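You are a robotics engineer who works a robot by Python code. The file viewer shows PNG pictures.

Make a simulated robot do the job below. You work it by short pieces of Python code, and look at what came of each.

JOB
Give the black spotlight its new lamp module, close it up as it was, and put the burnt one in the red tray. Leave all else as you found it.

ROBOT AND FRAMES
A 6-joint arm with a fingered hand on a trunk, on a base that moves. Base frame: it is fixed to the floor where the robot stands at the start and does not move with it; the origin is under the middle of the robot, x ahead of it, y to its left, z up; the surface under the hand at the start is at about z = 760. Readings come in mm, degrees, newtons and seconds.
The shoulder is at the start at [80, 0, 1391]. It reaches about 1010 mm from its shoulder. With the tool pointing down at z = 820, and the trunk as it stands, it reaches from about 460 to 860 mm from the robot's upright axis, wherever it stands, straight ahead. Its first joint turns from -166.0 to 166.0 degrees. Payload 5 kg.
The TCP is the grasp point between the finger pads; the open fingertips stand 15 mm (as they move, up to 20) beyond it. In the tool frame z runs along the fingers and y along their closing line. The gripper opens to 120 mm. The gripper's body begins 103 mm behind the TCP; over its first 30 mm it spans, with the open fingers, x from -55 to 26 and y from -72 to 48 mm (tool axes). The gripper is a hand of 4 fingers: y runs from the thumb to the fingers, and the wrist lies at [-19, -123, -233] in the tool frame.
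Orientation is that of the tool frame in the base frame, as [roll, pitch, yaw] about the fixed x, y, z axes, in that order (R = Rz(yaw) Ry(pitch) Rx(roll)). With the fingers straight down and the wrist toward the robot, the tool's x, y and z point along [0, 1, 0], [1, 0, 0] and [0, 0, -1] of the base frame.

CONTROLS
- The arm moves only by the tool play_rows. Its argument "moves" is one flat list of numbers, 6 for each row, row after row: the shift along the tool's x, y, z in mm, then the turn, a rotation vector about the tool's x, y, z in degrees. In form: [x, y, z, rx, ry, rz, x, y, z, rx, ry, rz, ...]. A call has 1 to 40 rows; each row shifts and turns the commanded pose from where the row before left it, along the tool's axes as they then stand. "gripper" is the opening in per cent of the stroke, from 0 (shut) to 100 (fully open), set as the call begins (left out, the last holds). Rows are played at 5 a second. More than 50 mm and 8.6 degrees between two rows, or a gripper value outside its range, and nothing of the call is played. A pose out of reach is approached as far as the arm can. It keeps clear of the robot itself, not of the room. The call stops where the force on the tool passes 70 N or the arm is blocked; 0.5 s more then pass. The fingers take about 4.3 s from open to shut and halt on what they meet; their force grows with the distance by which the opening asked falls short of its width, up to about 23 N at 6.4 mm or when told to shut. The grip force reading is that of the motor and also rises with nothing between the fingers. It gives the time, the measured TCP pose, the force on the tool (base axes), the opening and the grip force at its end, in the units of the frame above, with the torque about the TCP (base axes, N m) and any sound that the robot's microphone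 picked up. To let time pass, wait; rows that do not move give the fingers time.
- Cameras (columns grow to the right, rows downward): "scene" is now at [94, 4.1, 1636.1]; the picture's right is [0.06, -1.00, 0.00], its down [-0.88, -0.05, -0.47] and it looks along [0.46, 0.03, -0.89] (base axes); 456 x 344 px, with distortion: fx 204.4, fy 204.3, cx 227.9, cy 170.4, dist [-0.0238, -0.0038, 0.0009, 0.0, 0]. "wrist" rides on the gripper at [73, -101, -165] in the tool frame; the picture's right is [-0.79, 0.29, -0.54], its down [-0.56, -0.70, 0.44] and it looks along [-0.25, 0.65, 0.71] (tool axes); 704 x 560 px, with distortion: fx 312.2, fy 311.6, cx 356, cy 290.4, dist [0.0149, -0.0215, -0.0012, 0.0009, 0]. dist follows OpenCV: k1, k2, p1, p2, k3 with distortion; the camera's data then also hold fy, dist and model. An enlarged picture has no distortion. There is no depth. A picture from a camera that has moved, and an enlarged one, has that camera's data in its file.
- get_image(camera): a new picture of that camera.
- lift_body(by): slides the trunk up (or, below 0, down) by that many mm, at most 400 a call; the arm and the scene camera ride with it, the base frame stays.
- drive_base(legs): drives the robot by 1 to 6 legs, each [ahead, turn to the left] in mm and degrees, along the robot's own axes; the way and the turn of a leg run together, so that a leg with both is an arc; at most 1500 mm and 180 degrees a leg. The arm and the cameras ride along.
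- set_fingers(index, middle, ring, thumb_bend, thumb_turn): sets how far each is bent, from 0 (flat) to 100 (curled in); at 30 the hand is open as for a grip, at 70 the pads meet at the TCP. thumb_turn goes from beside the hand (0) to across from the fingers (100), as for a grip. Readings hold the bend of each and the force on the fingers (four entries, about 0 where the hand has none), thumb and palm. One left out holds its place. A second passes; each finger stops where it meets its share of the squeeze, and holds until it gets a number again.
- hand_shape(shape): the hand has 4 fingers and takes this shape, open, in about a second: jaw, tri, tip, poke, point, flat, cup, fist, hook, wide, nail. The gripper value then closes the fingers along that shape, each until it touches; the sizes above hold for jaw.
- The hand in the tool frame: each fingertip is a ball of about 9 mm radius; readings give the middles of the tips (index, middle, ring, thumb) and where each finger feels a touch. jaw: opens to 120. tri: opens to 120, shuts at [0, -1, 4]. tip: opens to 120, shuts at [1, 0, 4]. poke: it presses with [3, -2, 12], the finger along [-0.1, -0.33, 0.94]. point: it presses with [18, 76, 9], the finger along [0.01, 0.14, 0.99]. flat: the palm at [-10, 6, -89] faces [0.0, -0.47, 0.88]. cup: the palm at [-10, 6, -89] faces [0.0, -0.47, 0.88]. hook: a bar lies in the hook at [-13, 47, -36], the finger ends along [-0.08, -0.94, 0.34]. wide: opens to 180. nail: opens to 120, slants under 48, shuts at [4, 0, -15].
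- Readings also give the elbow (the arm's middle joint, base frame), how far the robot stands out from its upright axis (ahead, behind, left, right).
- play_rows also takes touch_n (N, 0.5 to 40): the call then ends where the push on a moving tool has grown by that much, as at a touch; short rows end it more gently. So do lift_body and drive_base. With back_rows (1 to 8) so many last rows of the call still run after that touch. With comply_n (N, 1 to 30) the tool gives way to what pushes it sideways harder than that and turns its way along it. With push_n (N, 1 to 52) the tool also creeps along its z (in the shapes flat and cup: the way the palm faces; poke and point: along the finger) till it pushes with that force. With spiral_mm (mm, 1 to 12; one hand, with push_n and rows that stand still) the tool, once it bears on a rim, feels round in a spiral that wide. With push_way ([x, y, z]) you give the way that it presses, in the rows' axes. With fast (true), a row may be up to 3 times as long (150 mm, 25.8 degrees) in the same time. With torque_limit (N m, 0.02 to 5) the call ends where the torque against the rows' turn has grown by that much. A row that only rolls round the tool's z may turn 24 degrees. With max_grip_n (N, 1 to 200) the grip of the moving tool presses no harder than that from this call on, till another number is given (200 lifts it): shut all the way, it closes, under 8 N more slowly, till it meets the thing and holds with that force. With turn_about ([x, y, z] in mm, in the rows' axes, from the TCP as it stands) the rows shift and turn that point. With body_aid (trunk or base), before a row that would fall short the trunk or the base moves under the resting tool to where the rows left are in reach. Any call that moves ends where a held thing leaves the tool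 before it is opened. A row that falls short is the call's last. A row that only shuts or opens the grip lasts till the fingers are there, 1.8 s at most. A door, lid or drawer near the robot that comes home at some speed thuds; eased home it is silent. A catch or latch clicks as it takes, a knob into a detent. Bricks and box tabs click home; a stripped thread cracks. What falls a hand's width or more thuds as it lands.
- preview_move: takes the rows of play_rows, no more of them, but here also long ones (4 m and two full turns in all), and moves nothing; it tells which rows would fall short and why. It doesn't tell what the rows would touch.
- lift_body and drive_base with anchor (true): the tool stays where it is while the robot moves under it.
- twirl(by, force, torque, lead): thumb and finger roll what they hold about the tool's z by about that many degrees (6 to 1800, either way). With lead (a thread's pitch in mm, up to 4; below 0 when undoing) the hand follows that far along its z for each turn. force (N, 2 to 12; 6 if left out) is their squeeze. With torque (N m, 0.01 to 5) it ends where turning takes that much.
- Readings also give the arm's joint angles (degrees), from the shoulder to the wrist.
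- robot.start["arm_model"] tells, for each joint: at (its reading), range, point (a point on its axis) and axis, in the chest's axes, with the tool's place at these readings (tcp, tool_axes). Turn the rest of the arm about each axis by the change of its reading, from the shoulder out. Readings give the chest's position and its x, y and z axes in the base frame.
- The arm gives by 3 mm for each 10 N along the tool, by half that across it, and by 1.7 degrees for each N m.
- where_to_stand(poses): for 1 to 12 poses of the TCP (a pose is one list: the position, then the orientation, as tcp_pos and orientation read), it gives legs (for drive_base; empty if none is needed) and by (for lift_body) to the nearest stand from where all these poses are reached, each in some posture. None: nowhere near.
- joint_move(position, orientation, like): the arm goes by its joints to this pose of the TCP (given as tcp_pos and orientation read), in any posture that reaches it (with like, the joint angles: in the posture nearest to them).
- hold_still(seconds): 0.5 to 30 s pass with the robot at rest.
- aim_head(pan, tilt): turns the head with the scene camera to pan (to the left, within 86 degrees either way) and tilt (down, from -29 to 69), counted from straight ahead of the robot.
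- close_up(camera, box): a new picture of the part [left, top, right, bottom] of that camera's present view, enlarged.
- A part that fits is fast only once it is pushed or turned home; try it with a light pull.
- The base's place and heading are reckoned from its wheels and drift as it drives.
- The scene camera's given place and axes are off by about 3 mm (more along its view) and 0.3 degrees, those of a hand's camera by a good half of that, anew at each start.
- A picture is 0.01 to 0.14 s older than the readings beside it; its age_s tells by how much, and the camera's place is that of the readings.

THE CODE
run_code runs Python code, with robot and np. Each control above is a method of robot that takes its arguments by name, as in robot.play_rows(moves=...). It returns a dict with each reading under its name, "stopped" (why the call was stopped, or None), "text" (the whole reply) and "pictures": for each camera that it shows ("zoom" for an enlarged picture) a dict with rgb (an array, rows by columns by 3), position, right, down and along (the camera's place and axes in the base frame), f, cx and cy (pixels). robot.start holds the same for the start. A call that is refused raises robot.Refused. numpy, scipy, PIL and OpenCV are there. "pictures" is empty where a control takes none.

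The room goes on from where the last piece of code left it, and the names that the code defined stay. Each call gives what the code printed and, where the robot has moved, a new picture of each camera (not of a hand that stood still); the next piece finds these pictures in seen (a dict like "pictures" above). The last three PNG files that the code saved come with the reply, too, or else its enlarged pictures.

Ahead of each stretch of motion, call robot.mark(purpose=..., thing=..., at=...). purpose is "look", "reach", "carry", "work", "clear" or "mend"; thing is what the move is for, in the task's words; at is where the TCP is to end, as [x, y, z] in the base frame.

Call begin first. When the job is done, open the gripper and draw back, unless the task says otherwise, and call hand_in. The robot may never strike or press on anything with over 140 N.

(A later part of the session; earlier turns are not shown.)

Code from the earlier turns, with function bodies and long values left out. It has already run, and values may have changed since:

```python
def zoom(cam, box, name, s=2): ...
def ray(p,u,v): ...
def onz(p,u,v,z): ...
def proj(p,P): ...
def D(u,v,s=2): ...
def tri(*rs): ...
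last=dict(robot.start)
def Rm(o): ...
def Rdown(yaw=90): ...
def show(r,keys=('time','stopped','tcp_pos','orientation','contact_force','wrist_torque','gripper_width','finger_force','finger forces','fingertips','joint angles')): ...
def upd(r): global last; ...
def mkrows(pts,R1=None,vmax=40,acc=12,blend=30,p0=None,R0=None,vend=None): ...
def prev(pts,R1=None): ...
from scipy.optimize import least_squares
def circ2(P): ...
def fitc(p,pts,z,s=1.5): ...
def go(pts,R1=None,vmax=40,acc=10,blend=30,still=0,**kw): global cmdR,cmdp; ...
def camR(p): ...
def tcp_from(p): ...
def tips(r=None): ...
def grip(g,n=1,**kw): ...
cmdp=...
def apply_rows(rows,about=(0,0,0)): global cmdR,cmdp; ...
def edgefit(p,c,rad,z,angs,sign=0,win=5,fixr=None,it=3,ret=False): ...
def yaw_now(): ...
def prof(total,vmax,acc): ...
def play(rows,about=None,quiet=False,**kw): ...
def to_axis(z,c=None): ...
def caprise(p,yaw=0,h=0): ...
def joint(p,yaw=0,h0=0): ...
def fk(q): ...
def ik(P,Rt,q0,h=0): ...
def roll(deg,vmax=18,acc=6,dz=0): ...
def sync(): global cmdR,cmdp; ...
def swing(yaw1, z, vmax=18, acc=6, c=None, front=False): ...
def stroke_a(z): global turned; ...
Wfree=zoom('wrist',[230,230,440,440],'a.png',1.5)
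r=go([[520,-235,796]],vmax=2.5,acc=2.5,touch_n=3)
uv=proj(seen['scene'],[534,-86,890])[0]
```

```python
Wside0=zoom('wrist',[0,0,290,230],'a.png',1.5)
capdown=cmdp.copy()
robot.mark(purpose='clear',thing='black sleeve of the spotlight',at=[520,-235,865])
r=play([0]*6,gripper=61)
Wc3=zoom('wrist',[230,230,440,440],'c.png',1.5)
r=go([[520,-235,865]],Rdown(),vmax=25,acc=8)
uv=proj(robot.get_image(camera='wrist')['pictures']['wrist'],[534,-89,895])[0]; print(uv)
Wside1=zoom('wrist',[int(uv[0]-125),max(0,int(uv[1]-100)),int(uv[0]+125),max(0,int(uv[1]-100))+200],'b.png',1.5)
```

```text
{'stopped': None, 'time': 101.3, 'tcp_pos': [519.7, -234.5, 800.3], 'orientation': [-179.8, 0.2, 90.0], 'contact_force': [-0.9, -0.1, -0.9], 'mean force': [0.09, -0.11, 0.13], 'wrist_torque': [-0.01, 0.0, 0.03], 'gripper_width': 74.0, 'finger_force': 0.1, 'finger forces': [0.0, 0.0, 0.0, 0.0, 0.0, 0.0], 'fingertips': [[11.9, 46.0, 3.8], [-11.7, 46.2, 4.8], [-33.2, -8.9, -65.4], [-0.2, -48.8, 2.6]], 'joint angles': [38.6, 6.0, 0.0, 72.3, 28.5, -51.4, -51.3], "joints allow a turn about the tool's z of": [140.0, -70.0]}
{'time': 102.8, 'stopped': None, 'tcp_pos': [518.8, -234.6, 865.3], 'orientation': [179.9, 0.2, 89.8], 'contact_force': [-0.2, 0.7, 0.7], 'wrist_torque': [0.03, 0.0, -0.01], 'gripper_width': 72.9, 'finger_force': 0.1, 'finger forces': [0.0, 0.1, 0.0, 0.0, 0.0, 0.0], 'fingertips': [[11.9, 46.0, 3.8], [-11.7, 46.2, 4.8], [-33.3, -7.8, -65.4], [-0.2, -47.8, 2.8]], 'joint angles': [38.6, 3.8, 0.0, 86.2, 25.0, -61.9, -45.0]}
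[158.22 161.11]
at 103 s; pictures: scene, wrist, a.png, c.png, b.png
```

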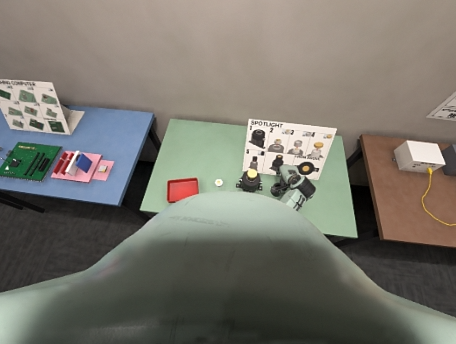

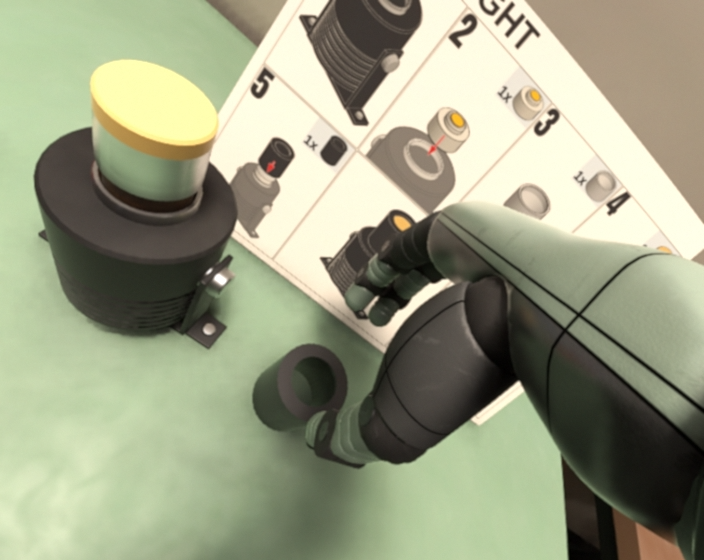

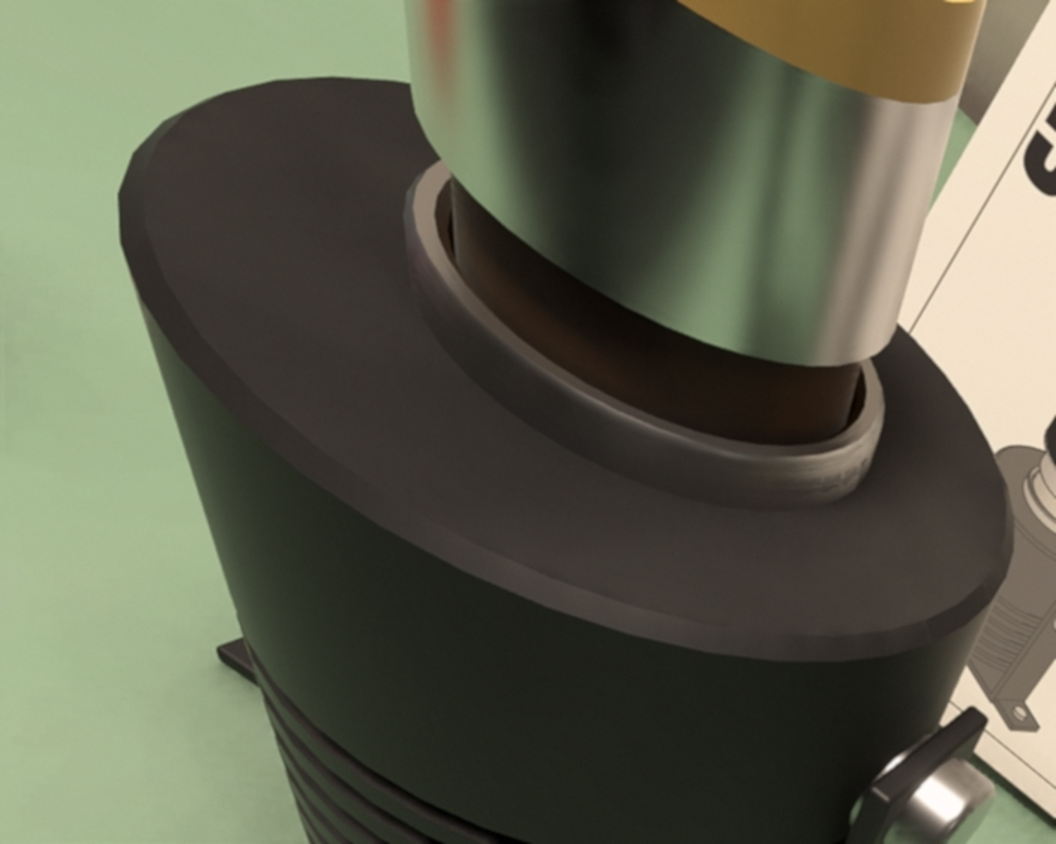

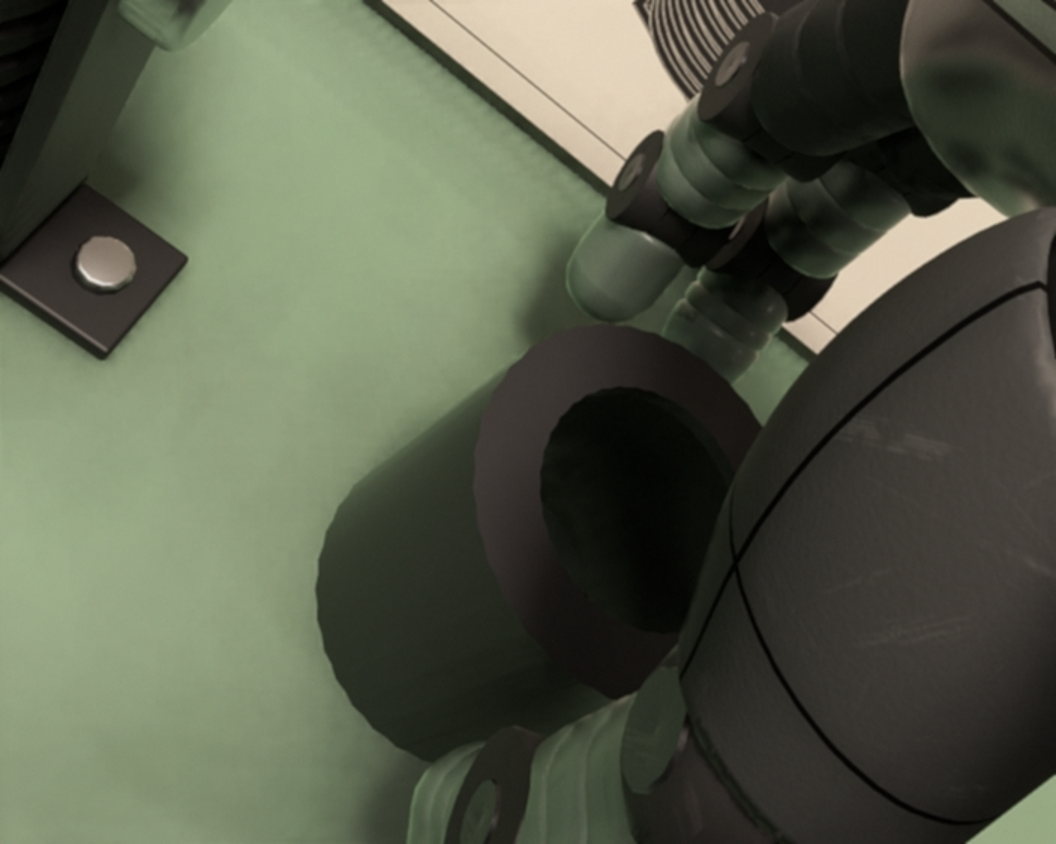

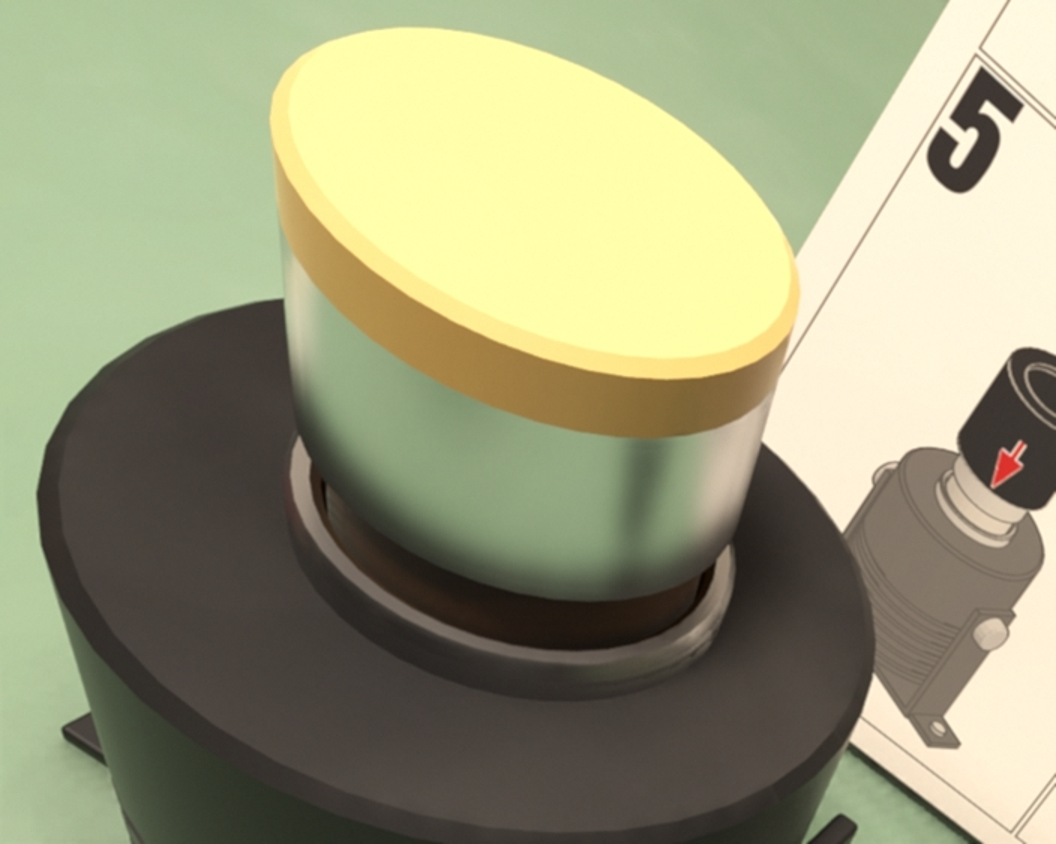

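```python
edges=dict(
 lenstop=[(289,100),(305,55),(350,33),(420,27),(520,44),(620,88),(710,152),(770,220),(791,285),(770,330),(720,353),(660,358),(570,345),(470,307),(380,247),(315,175)],
 lenssh=[(276,150),(320,225),(400,295),(500,348),(580,372),(660,380),(730,371),(780,345)],
 lensbot=[(284,235),(320,290),(390,353),(480,403),(560,428),(640,437),(720,427),(770,395)],
 ringbot=[(300,435),(340,492),(400,545),(480,584),(580,602),(660,590),(715,560)],
 collarbot=[(300,555),(345,615),(420,668),(500,695),(570,701),(640,693),(700,663)],
 collarin=[(311,490),(335,545),(400,605),(480,639),(560,650),(640,640),(695,610)],
 bodyrim=[(59,490),(75,420),(80,570),(150,675),(260,760),(400,818),(520,833),(650,825),(770,780),(845,710),(866,630)])
def fitstack(p,edges,z0,r0,s=1.5,fix=('bodyrim',44.3)):
    names=list(edges)
    def res(x):
        out=[]
        for i,n in enumerate(names):
            P=np.array([onz(p,*D(u,v,s),x[2+2*i])[:2] for u,v in edges[n]])
            out+=list(np.linalg.norm(P-x[:2],axis=1)-x[3+2*i])
            if n==fix[0]: out.append(10*(x[3+2*i]-fix[1]))
        return out
    f=least_squares(res,np.r_[535,-89,np.c_[z0,r0].ravel()]); print(f.x[:2],np.std(f.fun))
    for i,n in enumerate(names): print(n,f.x[2+2*i:4+2*i],fitc(p,edges[n],f.x[2+2*i],s))
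fitstack(Wside1,edges,[927,925,918,890,872,879,872],[22,23,23,23,25,22,44])
print(joint(Wfree,0,0)[0])
```

```text
[534.84 -86.03] 0.2964011771865526
lenstop [926.97  21.82] (array([534.84, -85.95,  21.86]), 0.29)
lenssh [925.09  23.05] (array([534.68, -85.99,  22.97]), 0.16)
lensbot [917.5   23.27] (array([534.86, -86.06,  23.28]), 0.11)
ringbot [890.08  22.79] (array([534.95, -86.05,  22.88]), 0.2)
collarbot [871.94  24.52] (array([535.53, -86.4 ,  24.85]), 0.12)
collarin [879.21  22.14] (array([534.62, -86.01,  22.01]), 0.21)
bodyrim [871.58  44.3 ] (array([534.91, -85.95,  44.31]), 0.43)
[534.89 -91.11   0.84   1.25   0.52]
at 103 s; pictures: none, as the robot has not moved
```

```python
Wcap_tab=zoom('wrist',[230,320,380,440],'c.png',1.5)
robot.mark(purpose='reach',thing='metal ring with the lens',at=[536.5,-89.2,911])
r=go([[536.5,-190,918],[536.5,-89.2,911]],Rdown(),vmax=30,acc=6,blend=50,gripper=60,still=1)
Wr0=zoom('wrist',[230,260,420,450],'a.png',1.5); print(tcp_from(Wr0))
```

```text
{'time': 105.2, 'stopped': None, 'tcp_pos': [537.2, -86.6, 910.3], 'orientation': [-180.0, 0.2, 89.8], 'contact_force': [0.0, 0.7, -0.8], 'wrist_torque': [-0.02, -0.02, 0.02], 'gripper_width': 71.8, 'finger_force': 0.1, 'finger forces': [0.0, 0.0, 0.1, 0.0, 0.0, 0.0], 'fingertips': [[11.9, 44.9, 3.7], [-11.7, 45.7, 5.5], [-33.3, -7.8, -65.4], [-0.2, -46.5, 3.0]], 'joint angles': [17.5, -4.1, 0.0, 102.6, 11.5, -63.2, -19.4]}
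(array([537.8 , -87.02, 909.4 ]), array([-179.9 ,    0.04,   89.93]))
at 105 s; pictures: scene, wrist, c.png, a.png
```

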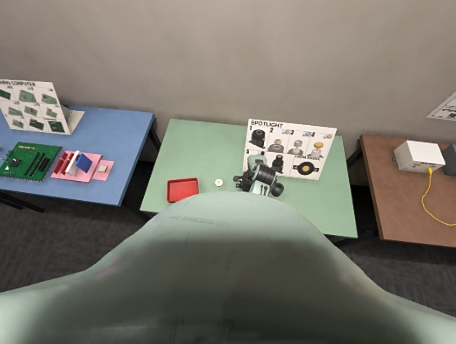

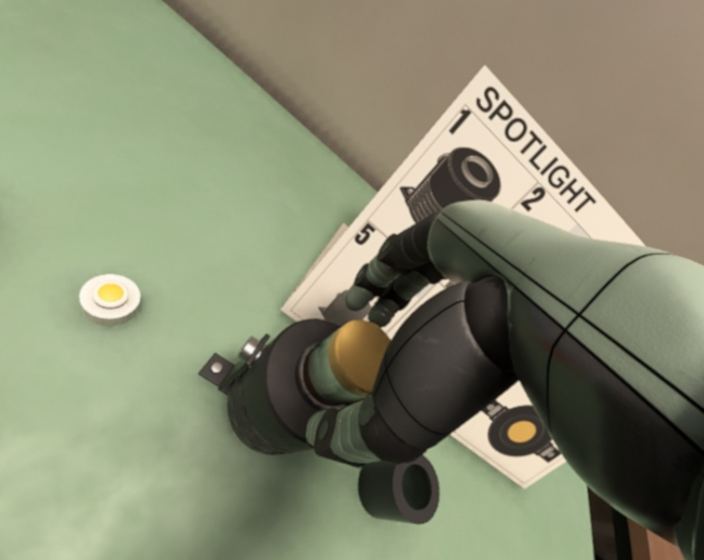

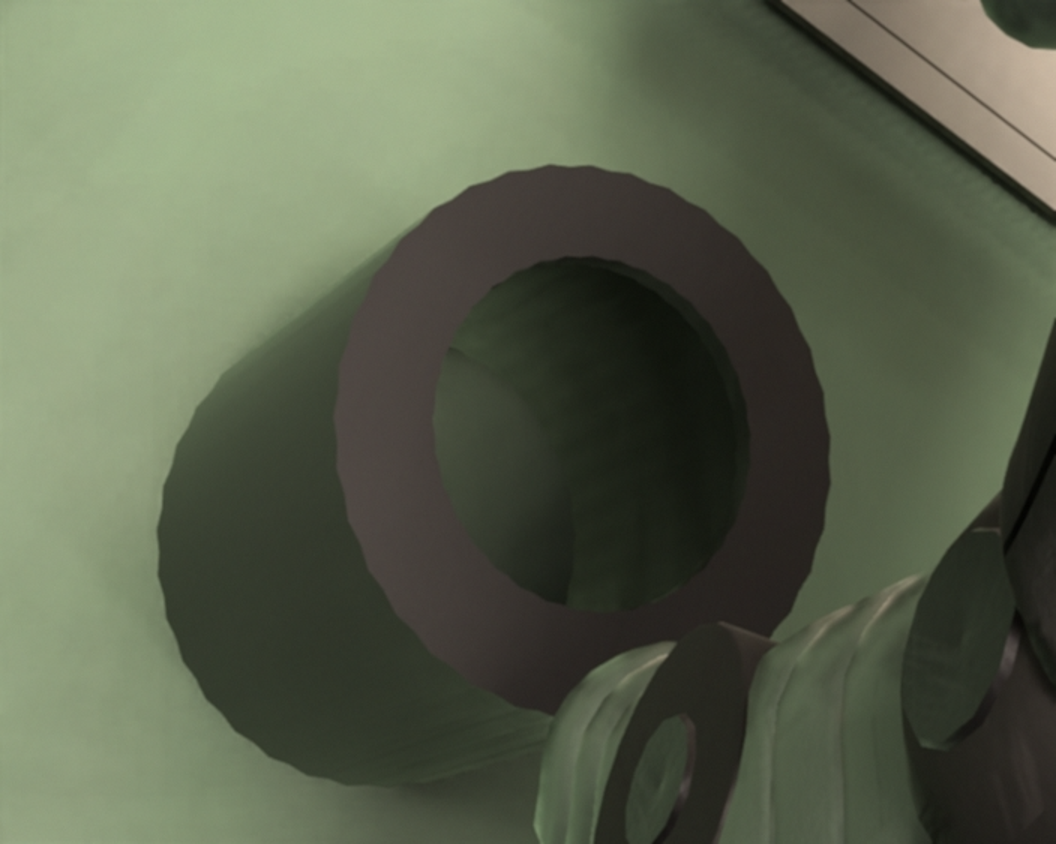

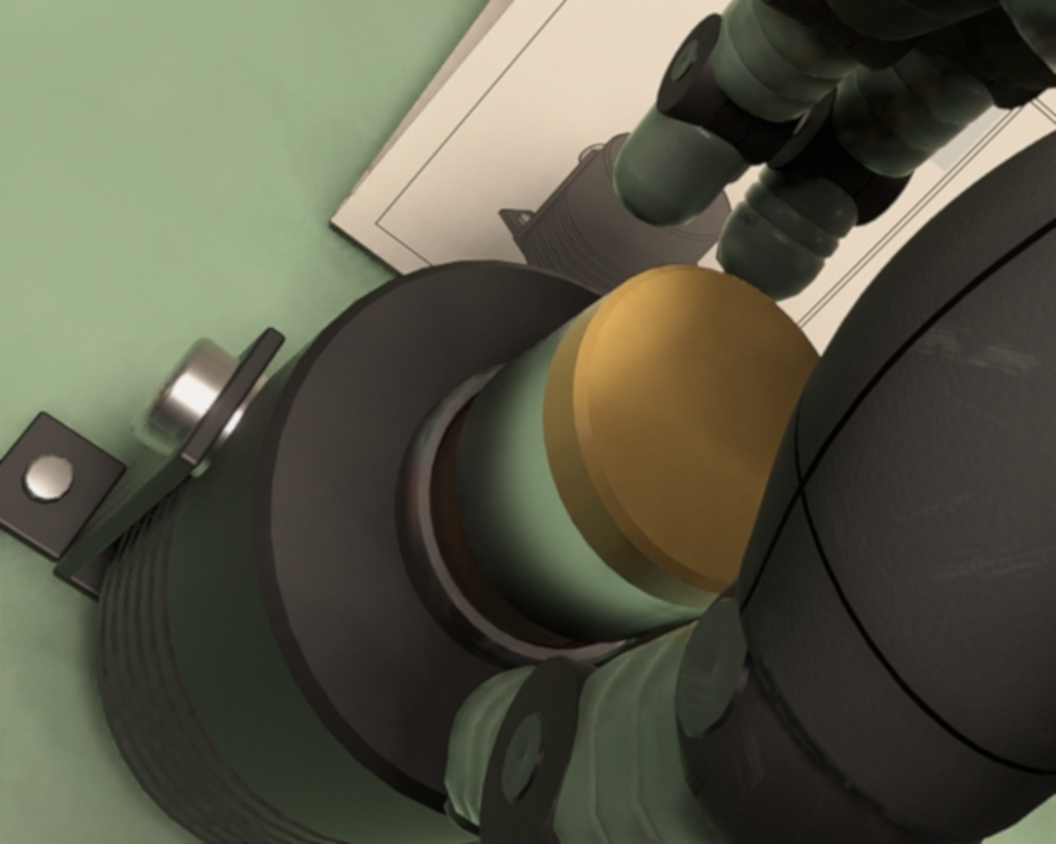

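```python
r=play([-1.0,-0.5,0,0,0,0]+[0]*6*2,gripper=0,max_grip_n=8)
if r['finger_force']<5: r=play([0]*6,gripper=0)
Wr1=zoom('wrist',[230,260,420,450],'a.png',1.5); print(tcp_from(Wr1)); ringgrasp=dict(last); ringcmd=cmdp.copy()
def gc(r=None):
    r=r or last
    T=np.array(r['fingertips'])[[0,1,3]]; c,_=circ2(T)
    return c, (np.array(r['tcp_pos'])+Rm(r['orientation'])@np.r_[c[:2],0])
print(gc())
```

```text
{'stopped': None, 'time': 106.3, 'tcp_pos': [536.9, -89.0, 910.5], 'orientation': [-180.0, 0.2, 89.8], 'contact_force': [-0.1, 0.0, 0.1], 'mean force': [0.04, 0.26, 0.15], 'wrist_torque': [-0.03, 0.0, 0.01], 'gripper_width': 49.4, 'finger_force': 0.0, 'finger forces': [0.0, 0.0, 0.0, 0.1, 0.0, 0.0], 'fingertips': [[11.2, 32.5, 4.0], [-11.5, 30.7, 4.7], [-33.3, -7.8, -65.4], [0.4, -35.8, 3.1]], 'joint angles': [17.8, -4.2, 0.0, 102.8, 11.7, -63.4, -19.7], "joints allow a turn about the tool's z of": [130.0, -120.0]}
{'stopped': None, 'time': 107.0, 'tcp_pos': [537.1, -89.0, 910.6], 'orientation': [-180.0, 0.2, 89.9], 'contact_force': [-0.5, 0.2, 0.0], 'mean force': [-0.15, -0.16, -0.18], 'wrist_torque': [0.02, 0.02, -0.02], 'gripper_width': 38.5, 'finger_force': 8.3, 'finger forces': [1.1, 1.7, 0.0, 0.1, 2.7, 0.0], 'fingertips': [[10.8, 27.1, 5.0], [-10.4, 24.9, 5.5], [-32.9, -8.0, -66.5], [0.2, -33.2, 2.9]], 'touch': [[10.8, 19.0, 5.6], [-8.4, 18.1, 5.1], None, [0.9, -23.9, 3.0]], 'joint angles': [17.8, -4.2, 0.0, 102.8, 11.7, -63.4, -19.7], "joints allow a turn about the tool's z of": [130.0, -120.0]}
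(array([537.98, -88.57, 910.56]), array([-179.94,    0.04,   89.91]))
(array([ 3.17, -2.64, 30.7 ]), array([534.47, -85.83, 910.59]))
at 107 s; pictures: scene, wrist, a.png
```

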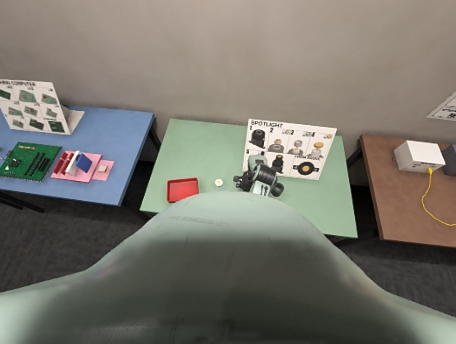

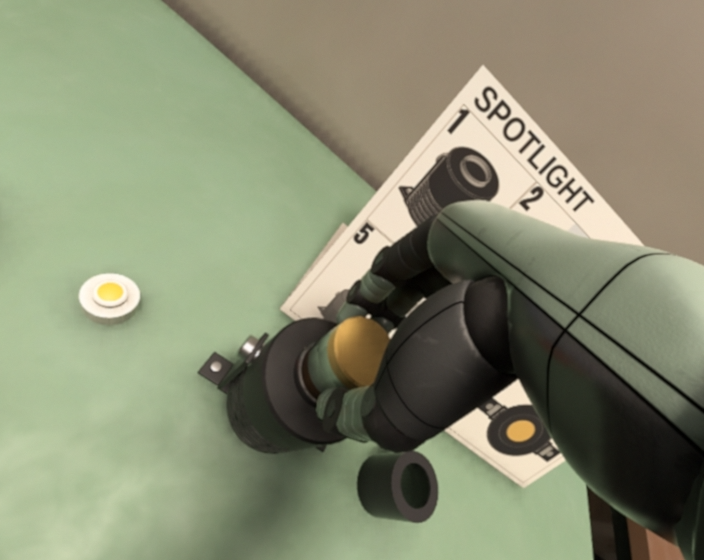

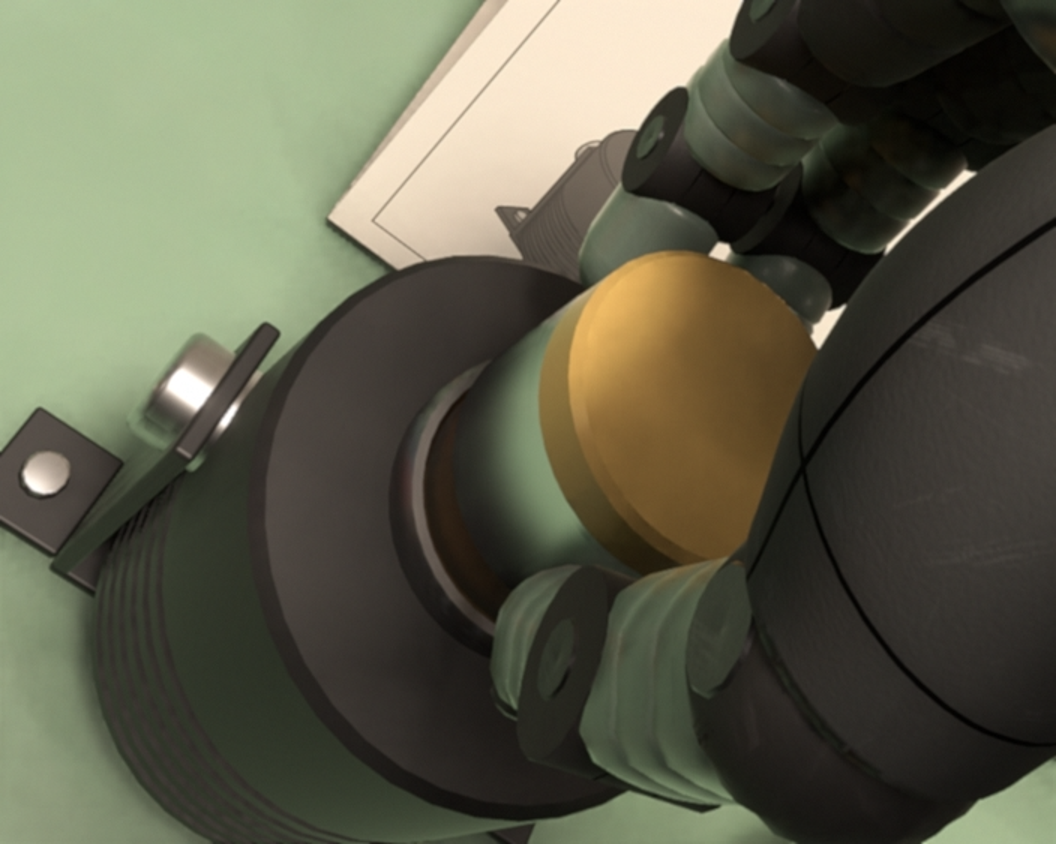

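```python
robot.mark(purpose='carry',thing='metal ring with the lens',at=[640,75,779])
r=play([0]*6*2+sum([[0,0,-d,0,0,0] for d in (2,3,5,5,5,4)],[]),touch_n=6)
if r['stopped']: sync()
Wr2=zoom('wrist',[230,260,420,450],'a.png',1.5); print(tcp_from(Wr2),gc())
```

```text
{'stopped': None, 'time': 109.0, 'tcp_pos': [536.6, -90.2, 933.6], 'orientation': [179.9, 0.2, 89.8], 'contact_force': [0.2, -1.3, -0.3], 'wrist_torque': [0.02, -0.03, -0.01], 'gripper_width': 37.3, 'finger_force': 7.9, 'finger forces': [3.3, 4.3, 0.0, 0.0, 7.4, 0.0], 'fingertips': [[11.2, 25.9, 4.5], [-10.4, 24.9, 5.5], [-34.0, -5.0, -78.2], [0.2, -30.6, 3.1]], 'touch': [[9.5, 18.9, 5.7], [-8.4, 19.3, 3.9], None, [1.1, -23.4, 3.3]], 'joint angles': [18.0, -4.0, 0.0, 106.5, 11.4, -67.3, -19.1], "joints allow a turn about the tool's z of": [120.0, -100.0]}
(array([536.45, -90.15, 934.77]), array([-179.91,    0.1 ,   89.95])) (array([ 1.65, -1.56, 29.07]), array([535.05, -88.54, 933.59]))
at 109 s; pictures: scene, wrist, a.png
```

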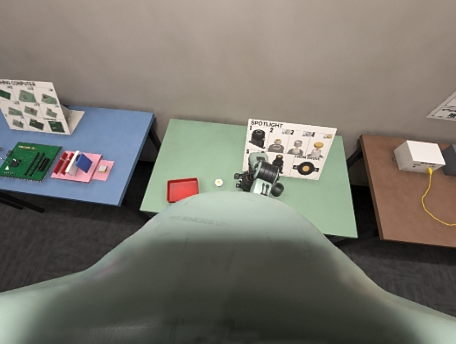

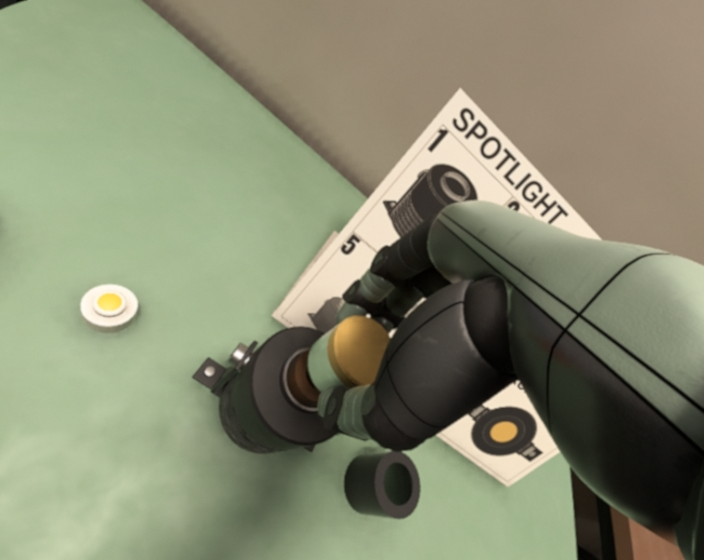

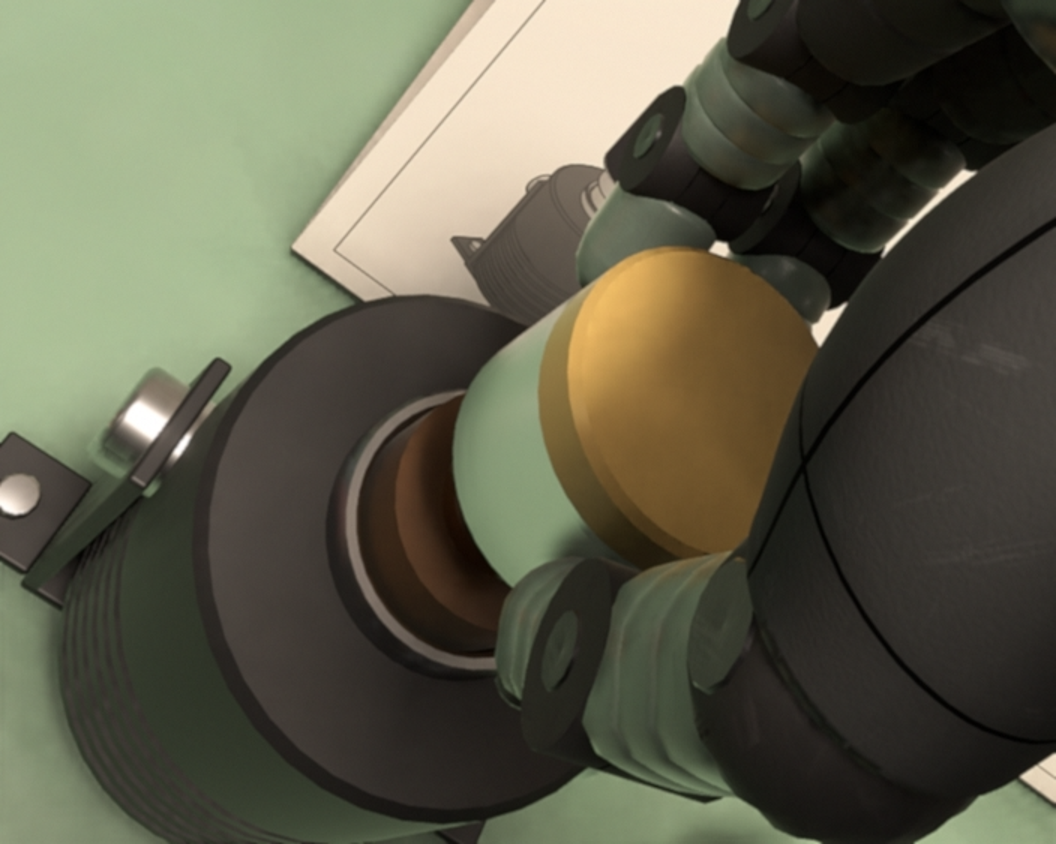

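```python
r=go([[540,-82,950],[660,65,935],[660,65,790]],vmax=36,acc=7,blend=[15,60])
r=go([[660,65,774]],vmax=2,acc=2,touch_n=2.5)
if r['stopped']: sync()
Wr3=zoom('wrist',[230,260,420,450],'a.png',1.5)
uv=proj(seen['scene'],[534,-86,880])[0]
S2=zoom('scene',[int(uv[0]-20),int(uv[1]-15),int(uv[0]+20),int(uv[1]+15)],'b.png')
```

```text
{'time': 112.3, 'stopped': None, 'tcp_pos': [660.1, 66.0, 790.2], 'orientation': [-180.0, 0.2, 89.9], 'contact_force': [-0.1, -0.4, 0.1], 'wrist_torque': [-0.02, 0.04, 0.01], 'gripper_width': 37.3, 'finger_force': 8.2, 'finger forces': [3.2, 4.3, 0.0, 0.0, 7.5, 0.0], 'fingertips': [[11.2, 25.9, 4.5], [-10.4, 24.9, 5.5], [-34.0, -5.0, -78.2], [0.2, -30.6, 3.1]], 'joint angles': [-5.9, 15.2, 0.0, 58.2, -6.2, -36.8, 9.7]}
touch [[9.9, 18.6, 5.5], [-8.9, 19.0, 5.4], None, [0.9, -23.5, 3.5]]
{'time': 114.5, 'stopped': "stopped in row 8: the force on the tool changed by as much as was asked; the commanded pose now lies on the row's line, as far along as the tool got", 'tcp_pos': [659.7, 66.2, 776.5], 'orientation': [179.9, 0.2, 89.9], 'contact_force': [-0.5, -0.7, 0.0], 'wrist_torque': [0.01, 0.0, 0.01], 'gripper_width': 37.3, 'finger_force': 7.6, 'finger forces': [3.5, 4.5, 0.0, 0.0, 7.6, 0.0], 'fingertips': [[11.2, 25.9, 4.5], [-10.9, 25.2, 4.3], [-34.0, -5.0, -78.2], [0.2, -30.6, 3.1]], 'joint angles': [-5.8, 16.4, 0.0, 54.0, -6.6, -33.8, 10.1]}
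STOPPED - resync cmd
touch [[10.1, 18.8, 5.4], [-9.5, 18.7, 3.9], None, [1.0, -23.4, 3.2]]
cmd [659.46  65.21 777.68] [-179.99   -0.     90.01]
at 114 s; pictures: scene, wrist, a.png, b.png
```

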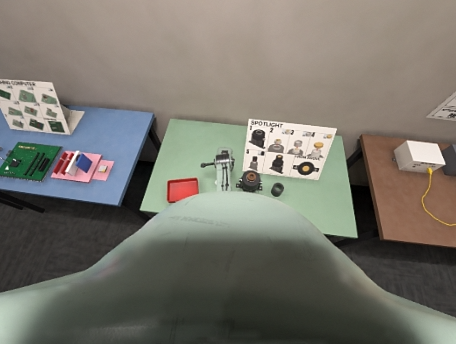

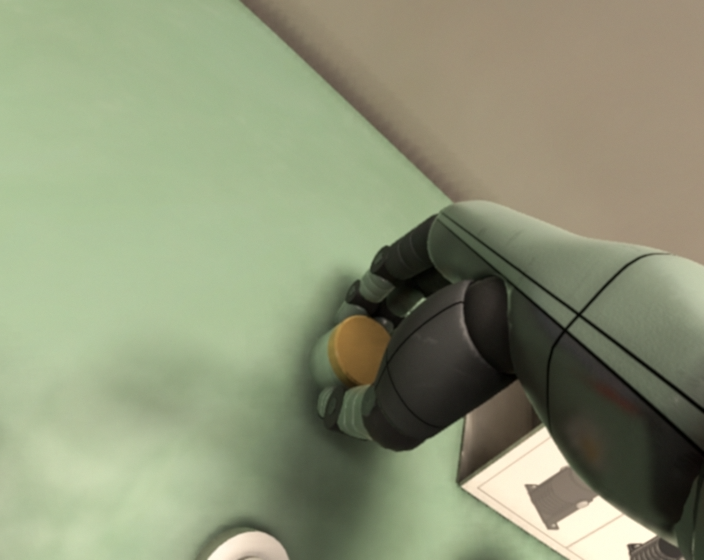

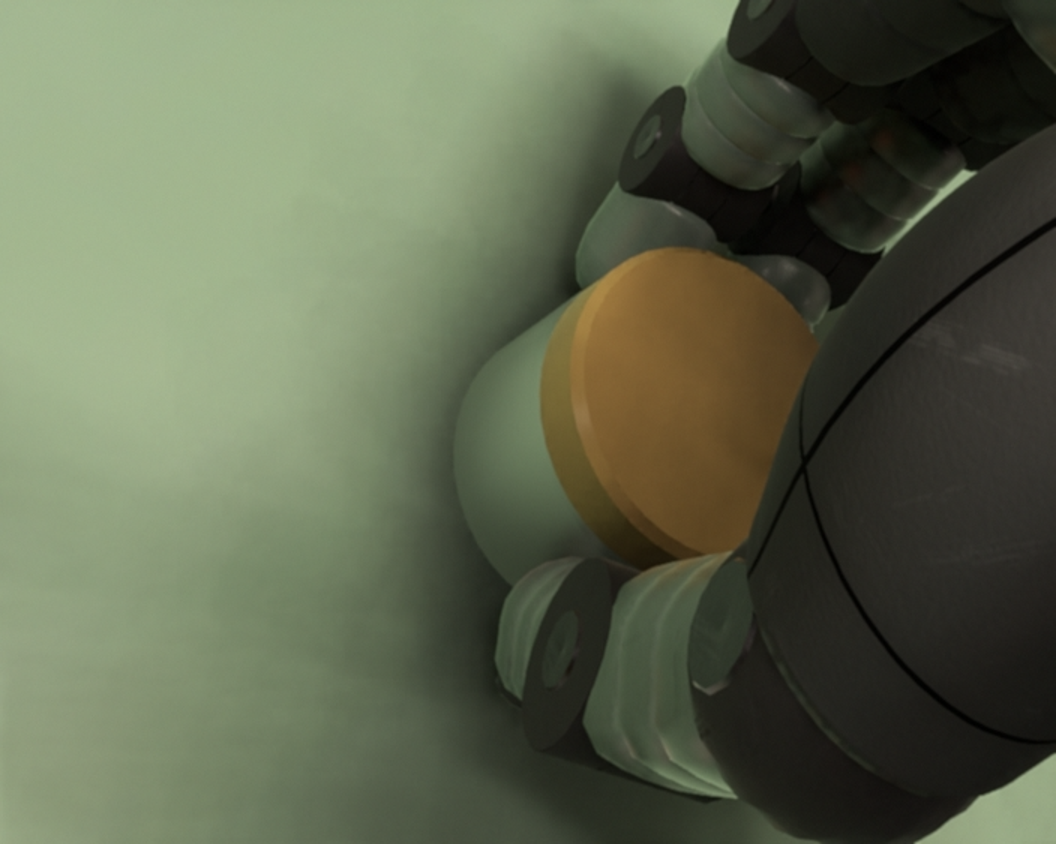

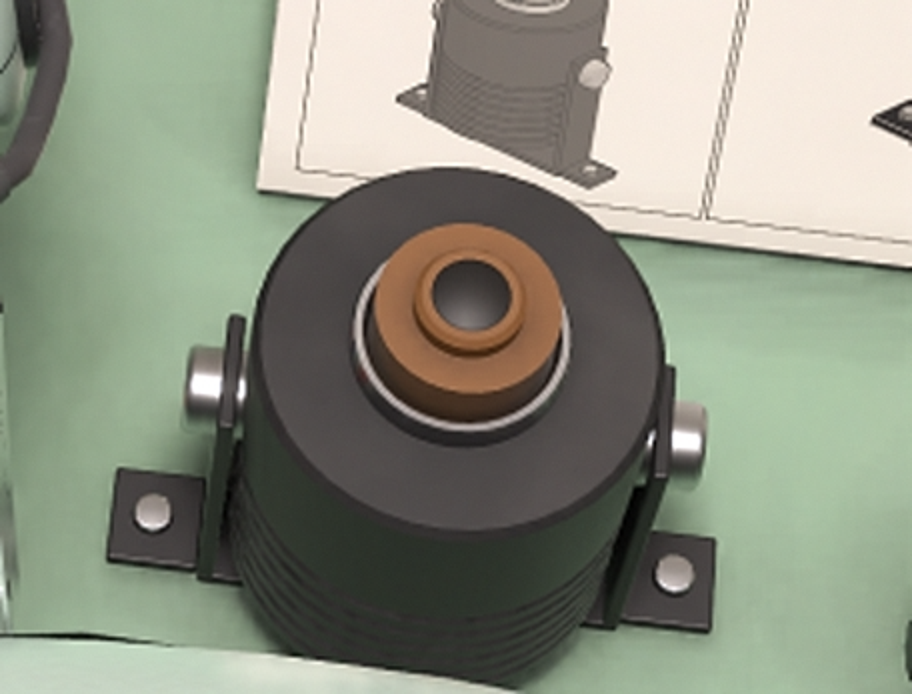

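```python
ringdown=cmdp.copy(); ringdownr=dict(last)
robot.mark(purpose='clear',thing='metal ring with the lens',at=[660,65,830])
r=play([0]*6,gripper=53)
Wr4=zoom('wrist',[230,260,420,450],'b.png',1.5)
robot.mark(purpose='reach',thing='burnt lamp module',at=[536,-88.6,894])
r=go([[659.5,65.2,935],[536,-88,935],[536,-88.4,908]],Rdown(),vmax=42,acc=8,blend=[70,25])
r=go([[536,-88.4,894]],vmax=4,acc=2.5,touch_n=2.5)
if r['stopped']: sync()
Wm0=zoom('wrist',[230,260,420,450],'a.png',1.5); print(tcp_from(Wm0))
```

```text
{'stopped': None, 'time': 116.0, 'tcp_pos': [659.7, 66.2, 776.4], 'orientation': [-180.0, 0.2, 89.9], 'contact_force': [-0.6, -0.5, -0.9], 'mean force': [0.16, 0.1, 0.23], 'wrist_torque': [-0.01, 0.02, 0.01], 'gripper_width': 63.3, 'finger_force': 0.1, 'finger forces': [0.0, 0.0, 0.0, 0.0, 0.0, 0.0], 'fingertips': [[11.4, 40.2, 5.3], [-11.3, 40.6, 5.4], [-33.4, -7.9, -66.1], [0.2, -42.5, 3.5]], 'joint angles': [-5.8, 16.5, 0.0, 54.0, -6.6, -33.8, 10.1], "joints allow a turn about the tool's z of": [60.0, -50.0]}
{'time': 119.0, 'stopped': None, 'tcp_pos': [535.4, -88.2, 905.8], 'orientation': [179.9, 0.1, 89.9], 'contact_force': [-0.2, 0.7, -0.7], 'wrist_torque': [-0.01, -0.06, -0.02], 'gripper_width': 63.5, 'finger_force': 0.0, 'finger forces': [0.0, 0.0, 0.1, 0.0, 0.0, 0.0], 'fingertips': [[12.5, 40.4, 5.0], [-11.3, 40.6, 5.4], [-33.4, -7.9, -66.1], [0.2, -42.5, 3.5]], 'joint angles': [17.7, -4.3, 0.0, 102.1, 11.8, -62.6, -19.9]}
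{'time': 120.5, 'stopped': None, 'tcp_pos': [535.4, -87.6, 894.3], 'orientation': [-180.0, 0.2, 89.9], 'contact_force': [-0.2, 0.0, 0.3], 'wrist_torque': [-0.01, 0.02, 0.04], 'gripper_width': 63.5, 'finger_force': 0.1, 'finger forces': [0.1, 0.0, 0.1, 0.0, 0.0, 0.0], 'fingertips': [[12.5, 40.4, 5.0], [-11.3, 40.6, 5.4], [-33.4, -7.9, -66.1], [0.2, -42.5, 3.5]], 'joint angles': [17.7, -4.3, 0.0, 100.1, 11.9, -60.6, -20.3]}
(array([537.11, -87.8 , 894.77]), array([179.98,   0.02,  89.9 ]))
at 120 s; pictures: scene, wrist, b.png, a.png
```

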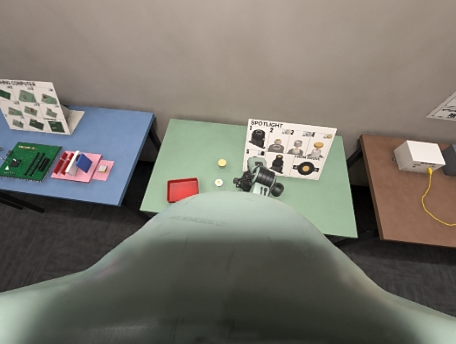

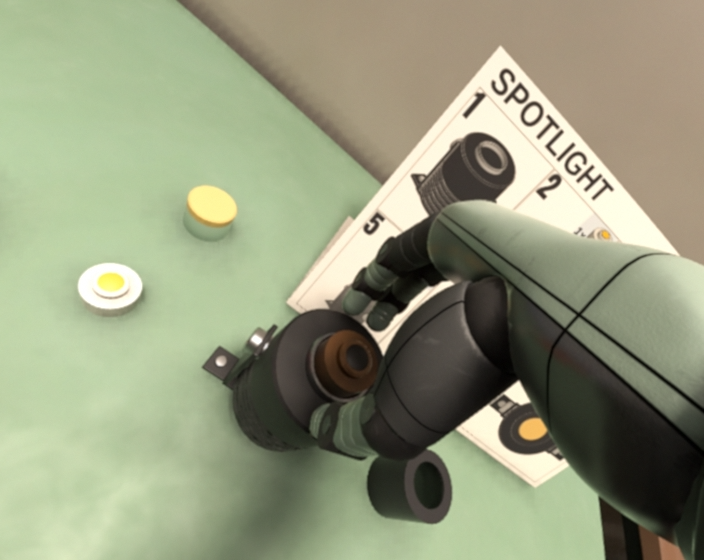

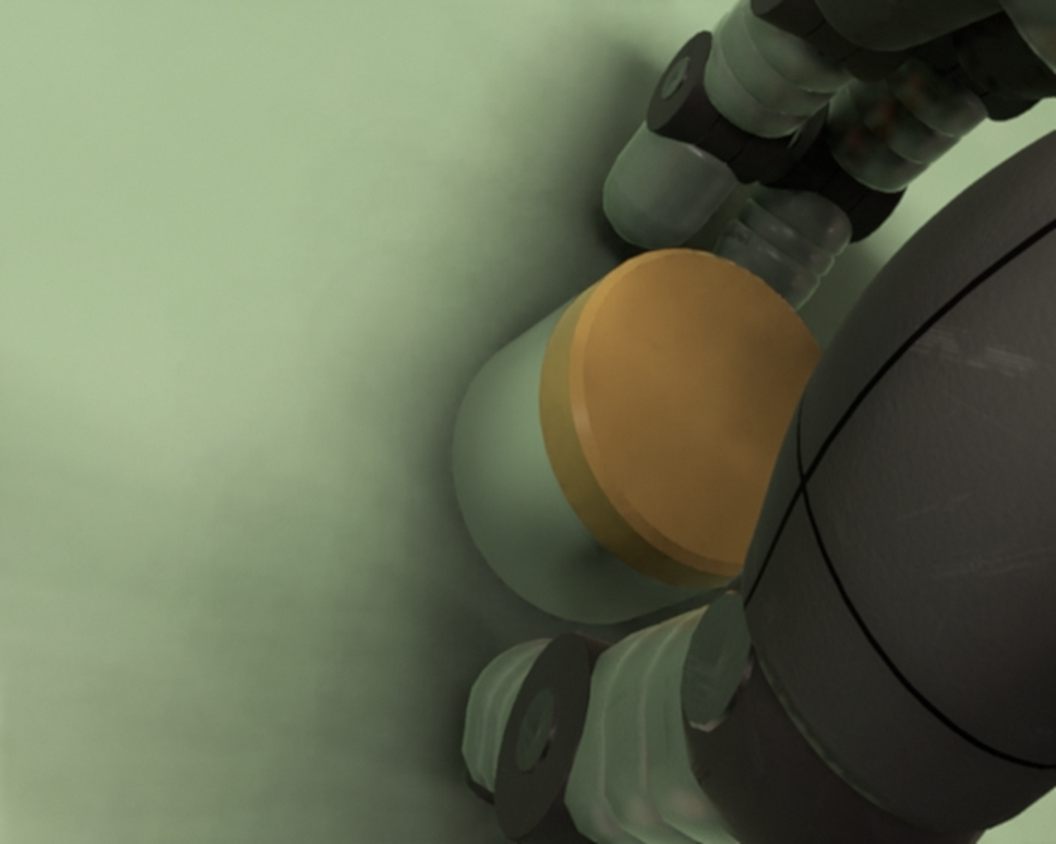

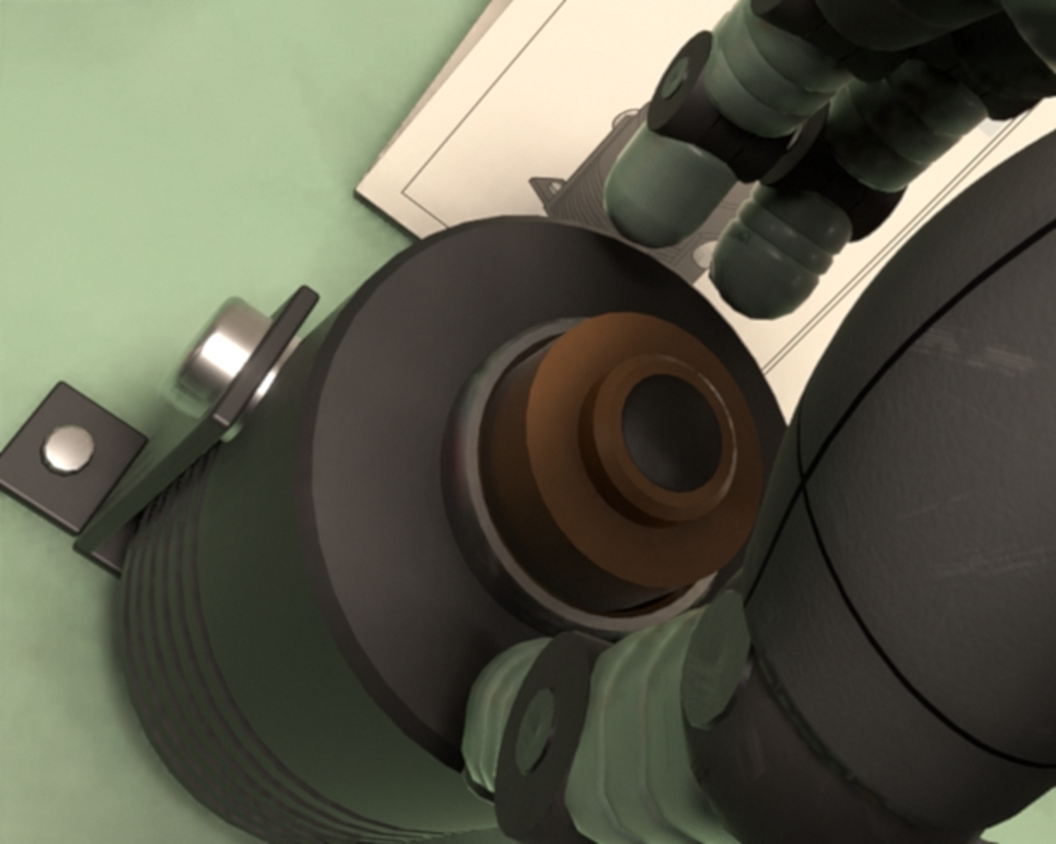

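```python
Wnew0=zoom('wrist',[55,245,170,335],'b.png',1.5)
r=play([0]*6,gripper=0,max_grip_n=8)
Wm1=zoom('wrist',[230,260,420,450],'a.png',1.5); print(tcp_from(Wm1),gc()); modgrasp=dict(last); modcmd=cmdp.copy()
```

```text
{'stopped': None, 'time': 122.6, 'tcp_pos': [535.0, -87.8, 894.4], 'orientation': [-180.0, 0.2, 89.9], 'contact_force': [-0.6, -0.4, 0.0], 'mean force': [-0.37, 0.0, -0.13], 'wrist_torque': [0.02, 0.01, 0.02], 'gripper_width': 31.6, 'finger_force': 8.3, 'finger forces': [2.8, 4.1, 0.0, 0.0, 8.2, 0.1], 'fingertips': [[11.6, 23.0, 5.1], [-10.3, 24.1, 5.2], [-33.1, -8.0, -71.1], [0.4, -29.3, 4.4]], 'touch': [[8.7, 17.1, 4.5], [-8.3, 17.9, 9.6], None, [0.5, -20.7, 4.1]], 'joint angles': [17.8, -4.3, 0.0, 100.1, 11.9, -60.7, -20.3], "joints allow a turn about the tool's z of": [140.0, -150.0]}
(array([536.77, -88.04, 894.86]), array([179.99,   0.03,  89.9 ])) (array([-0.62, -1.73, 27.59]), array([533.27, -88.42, 894.4 ]))
at 123 s; pictures: scene, wrist, b.png, a.png
```

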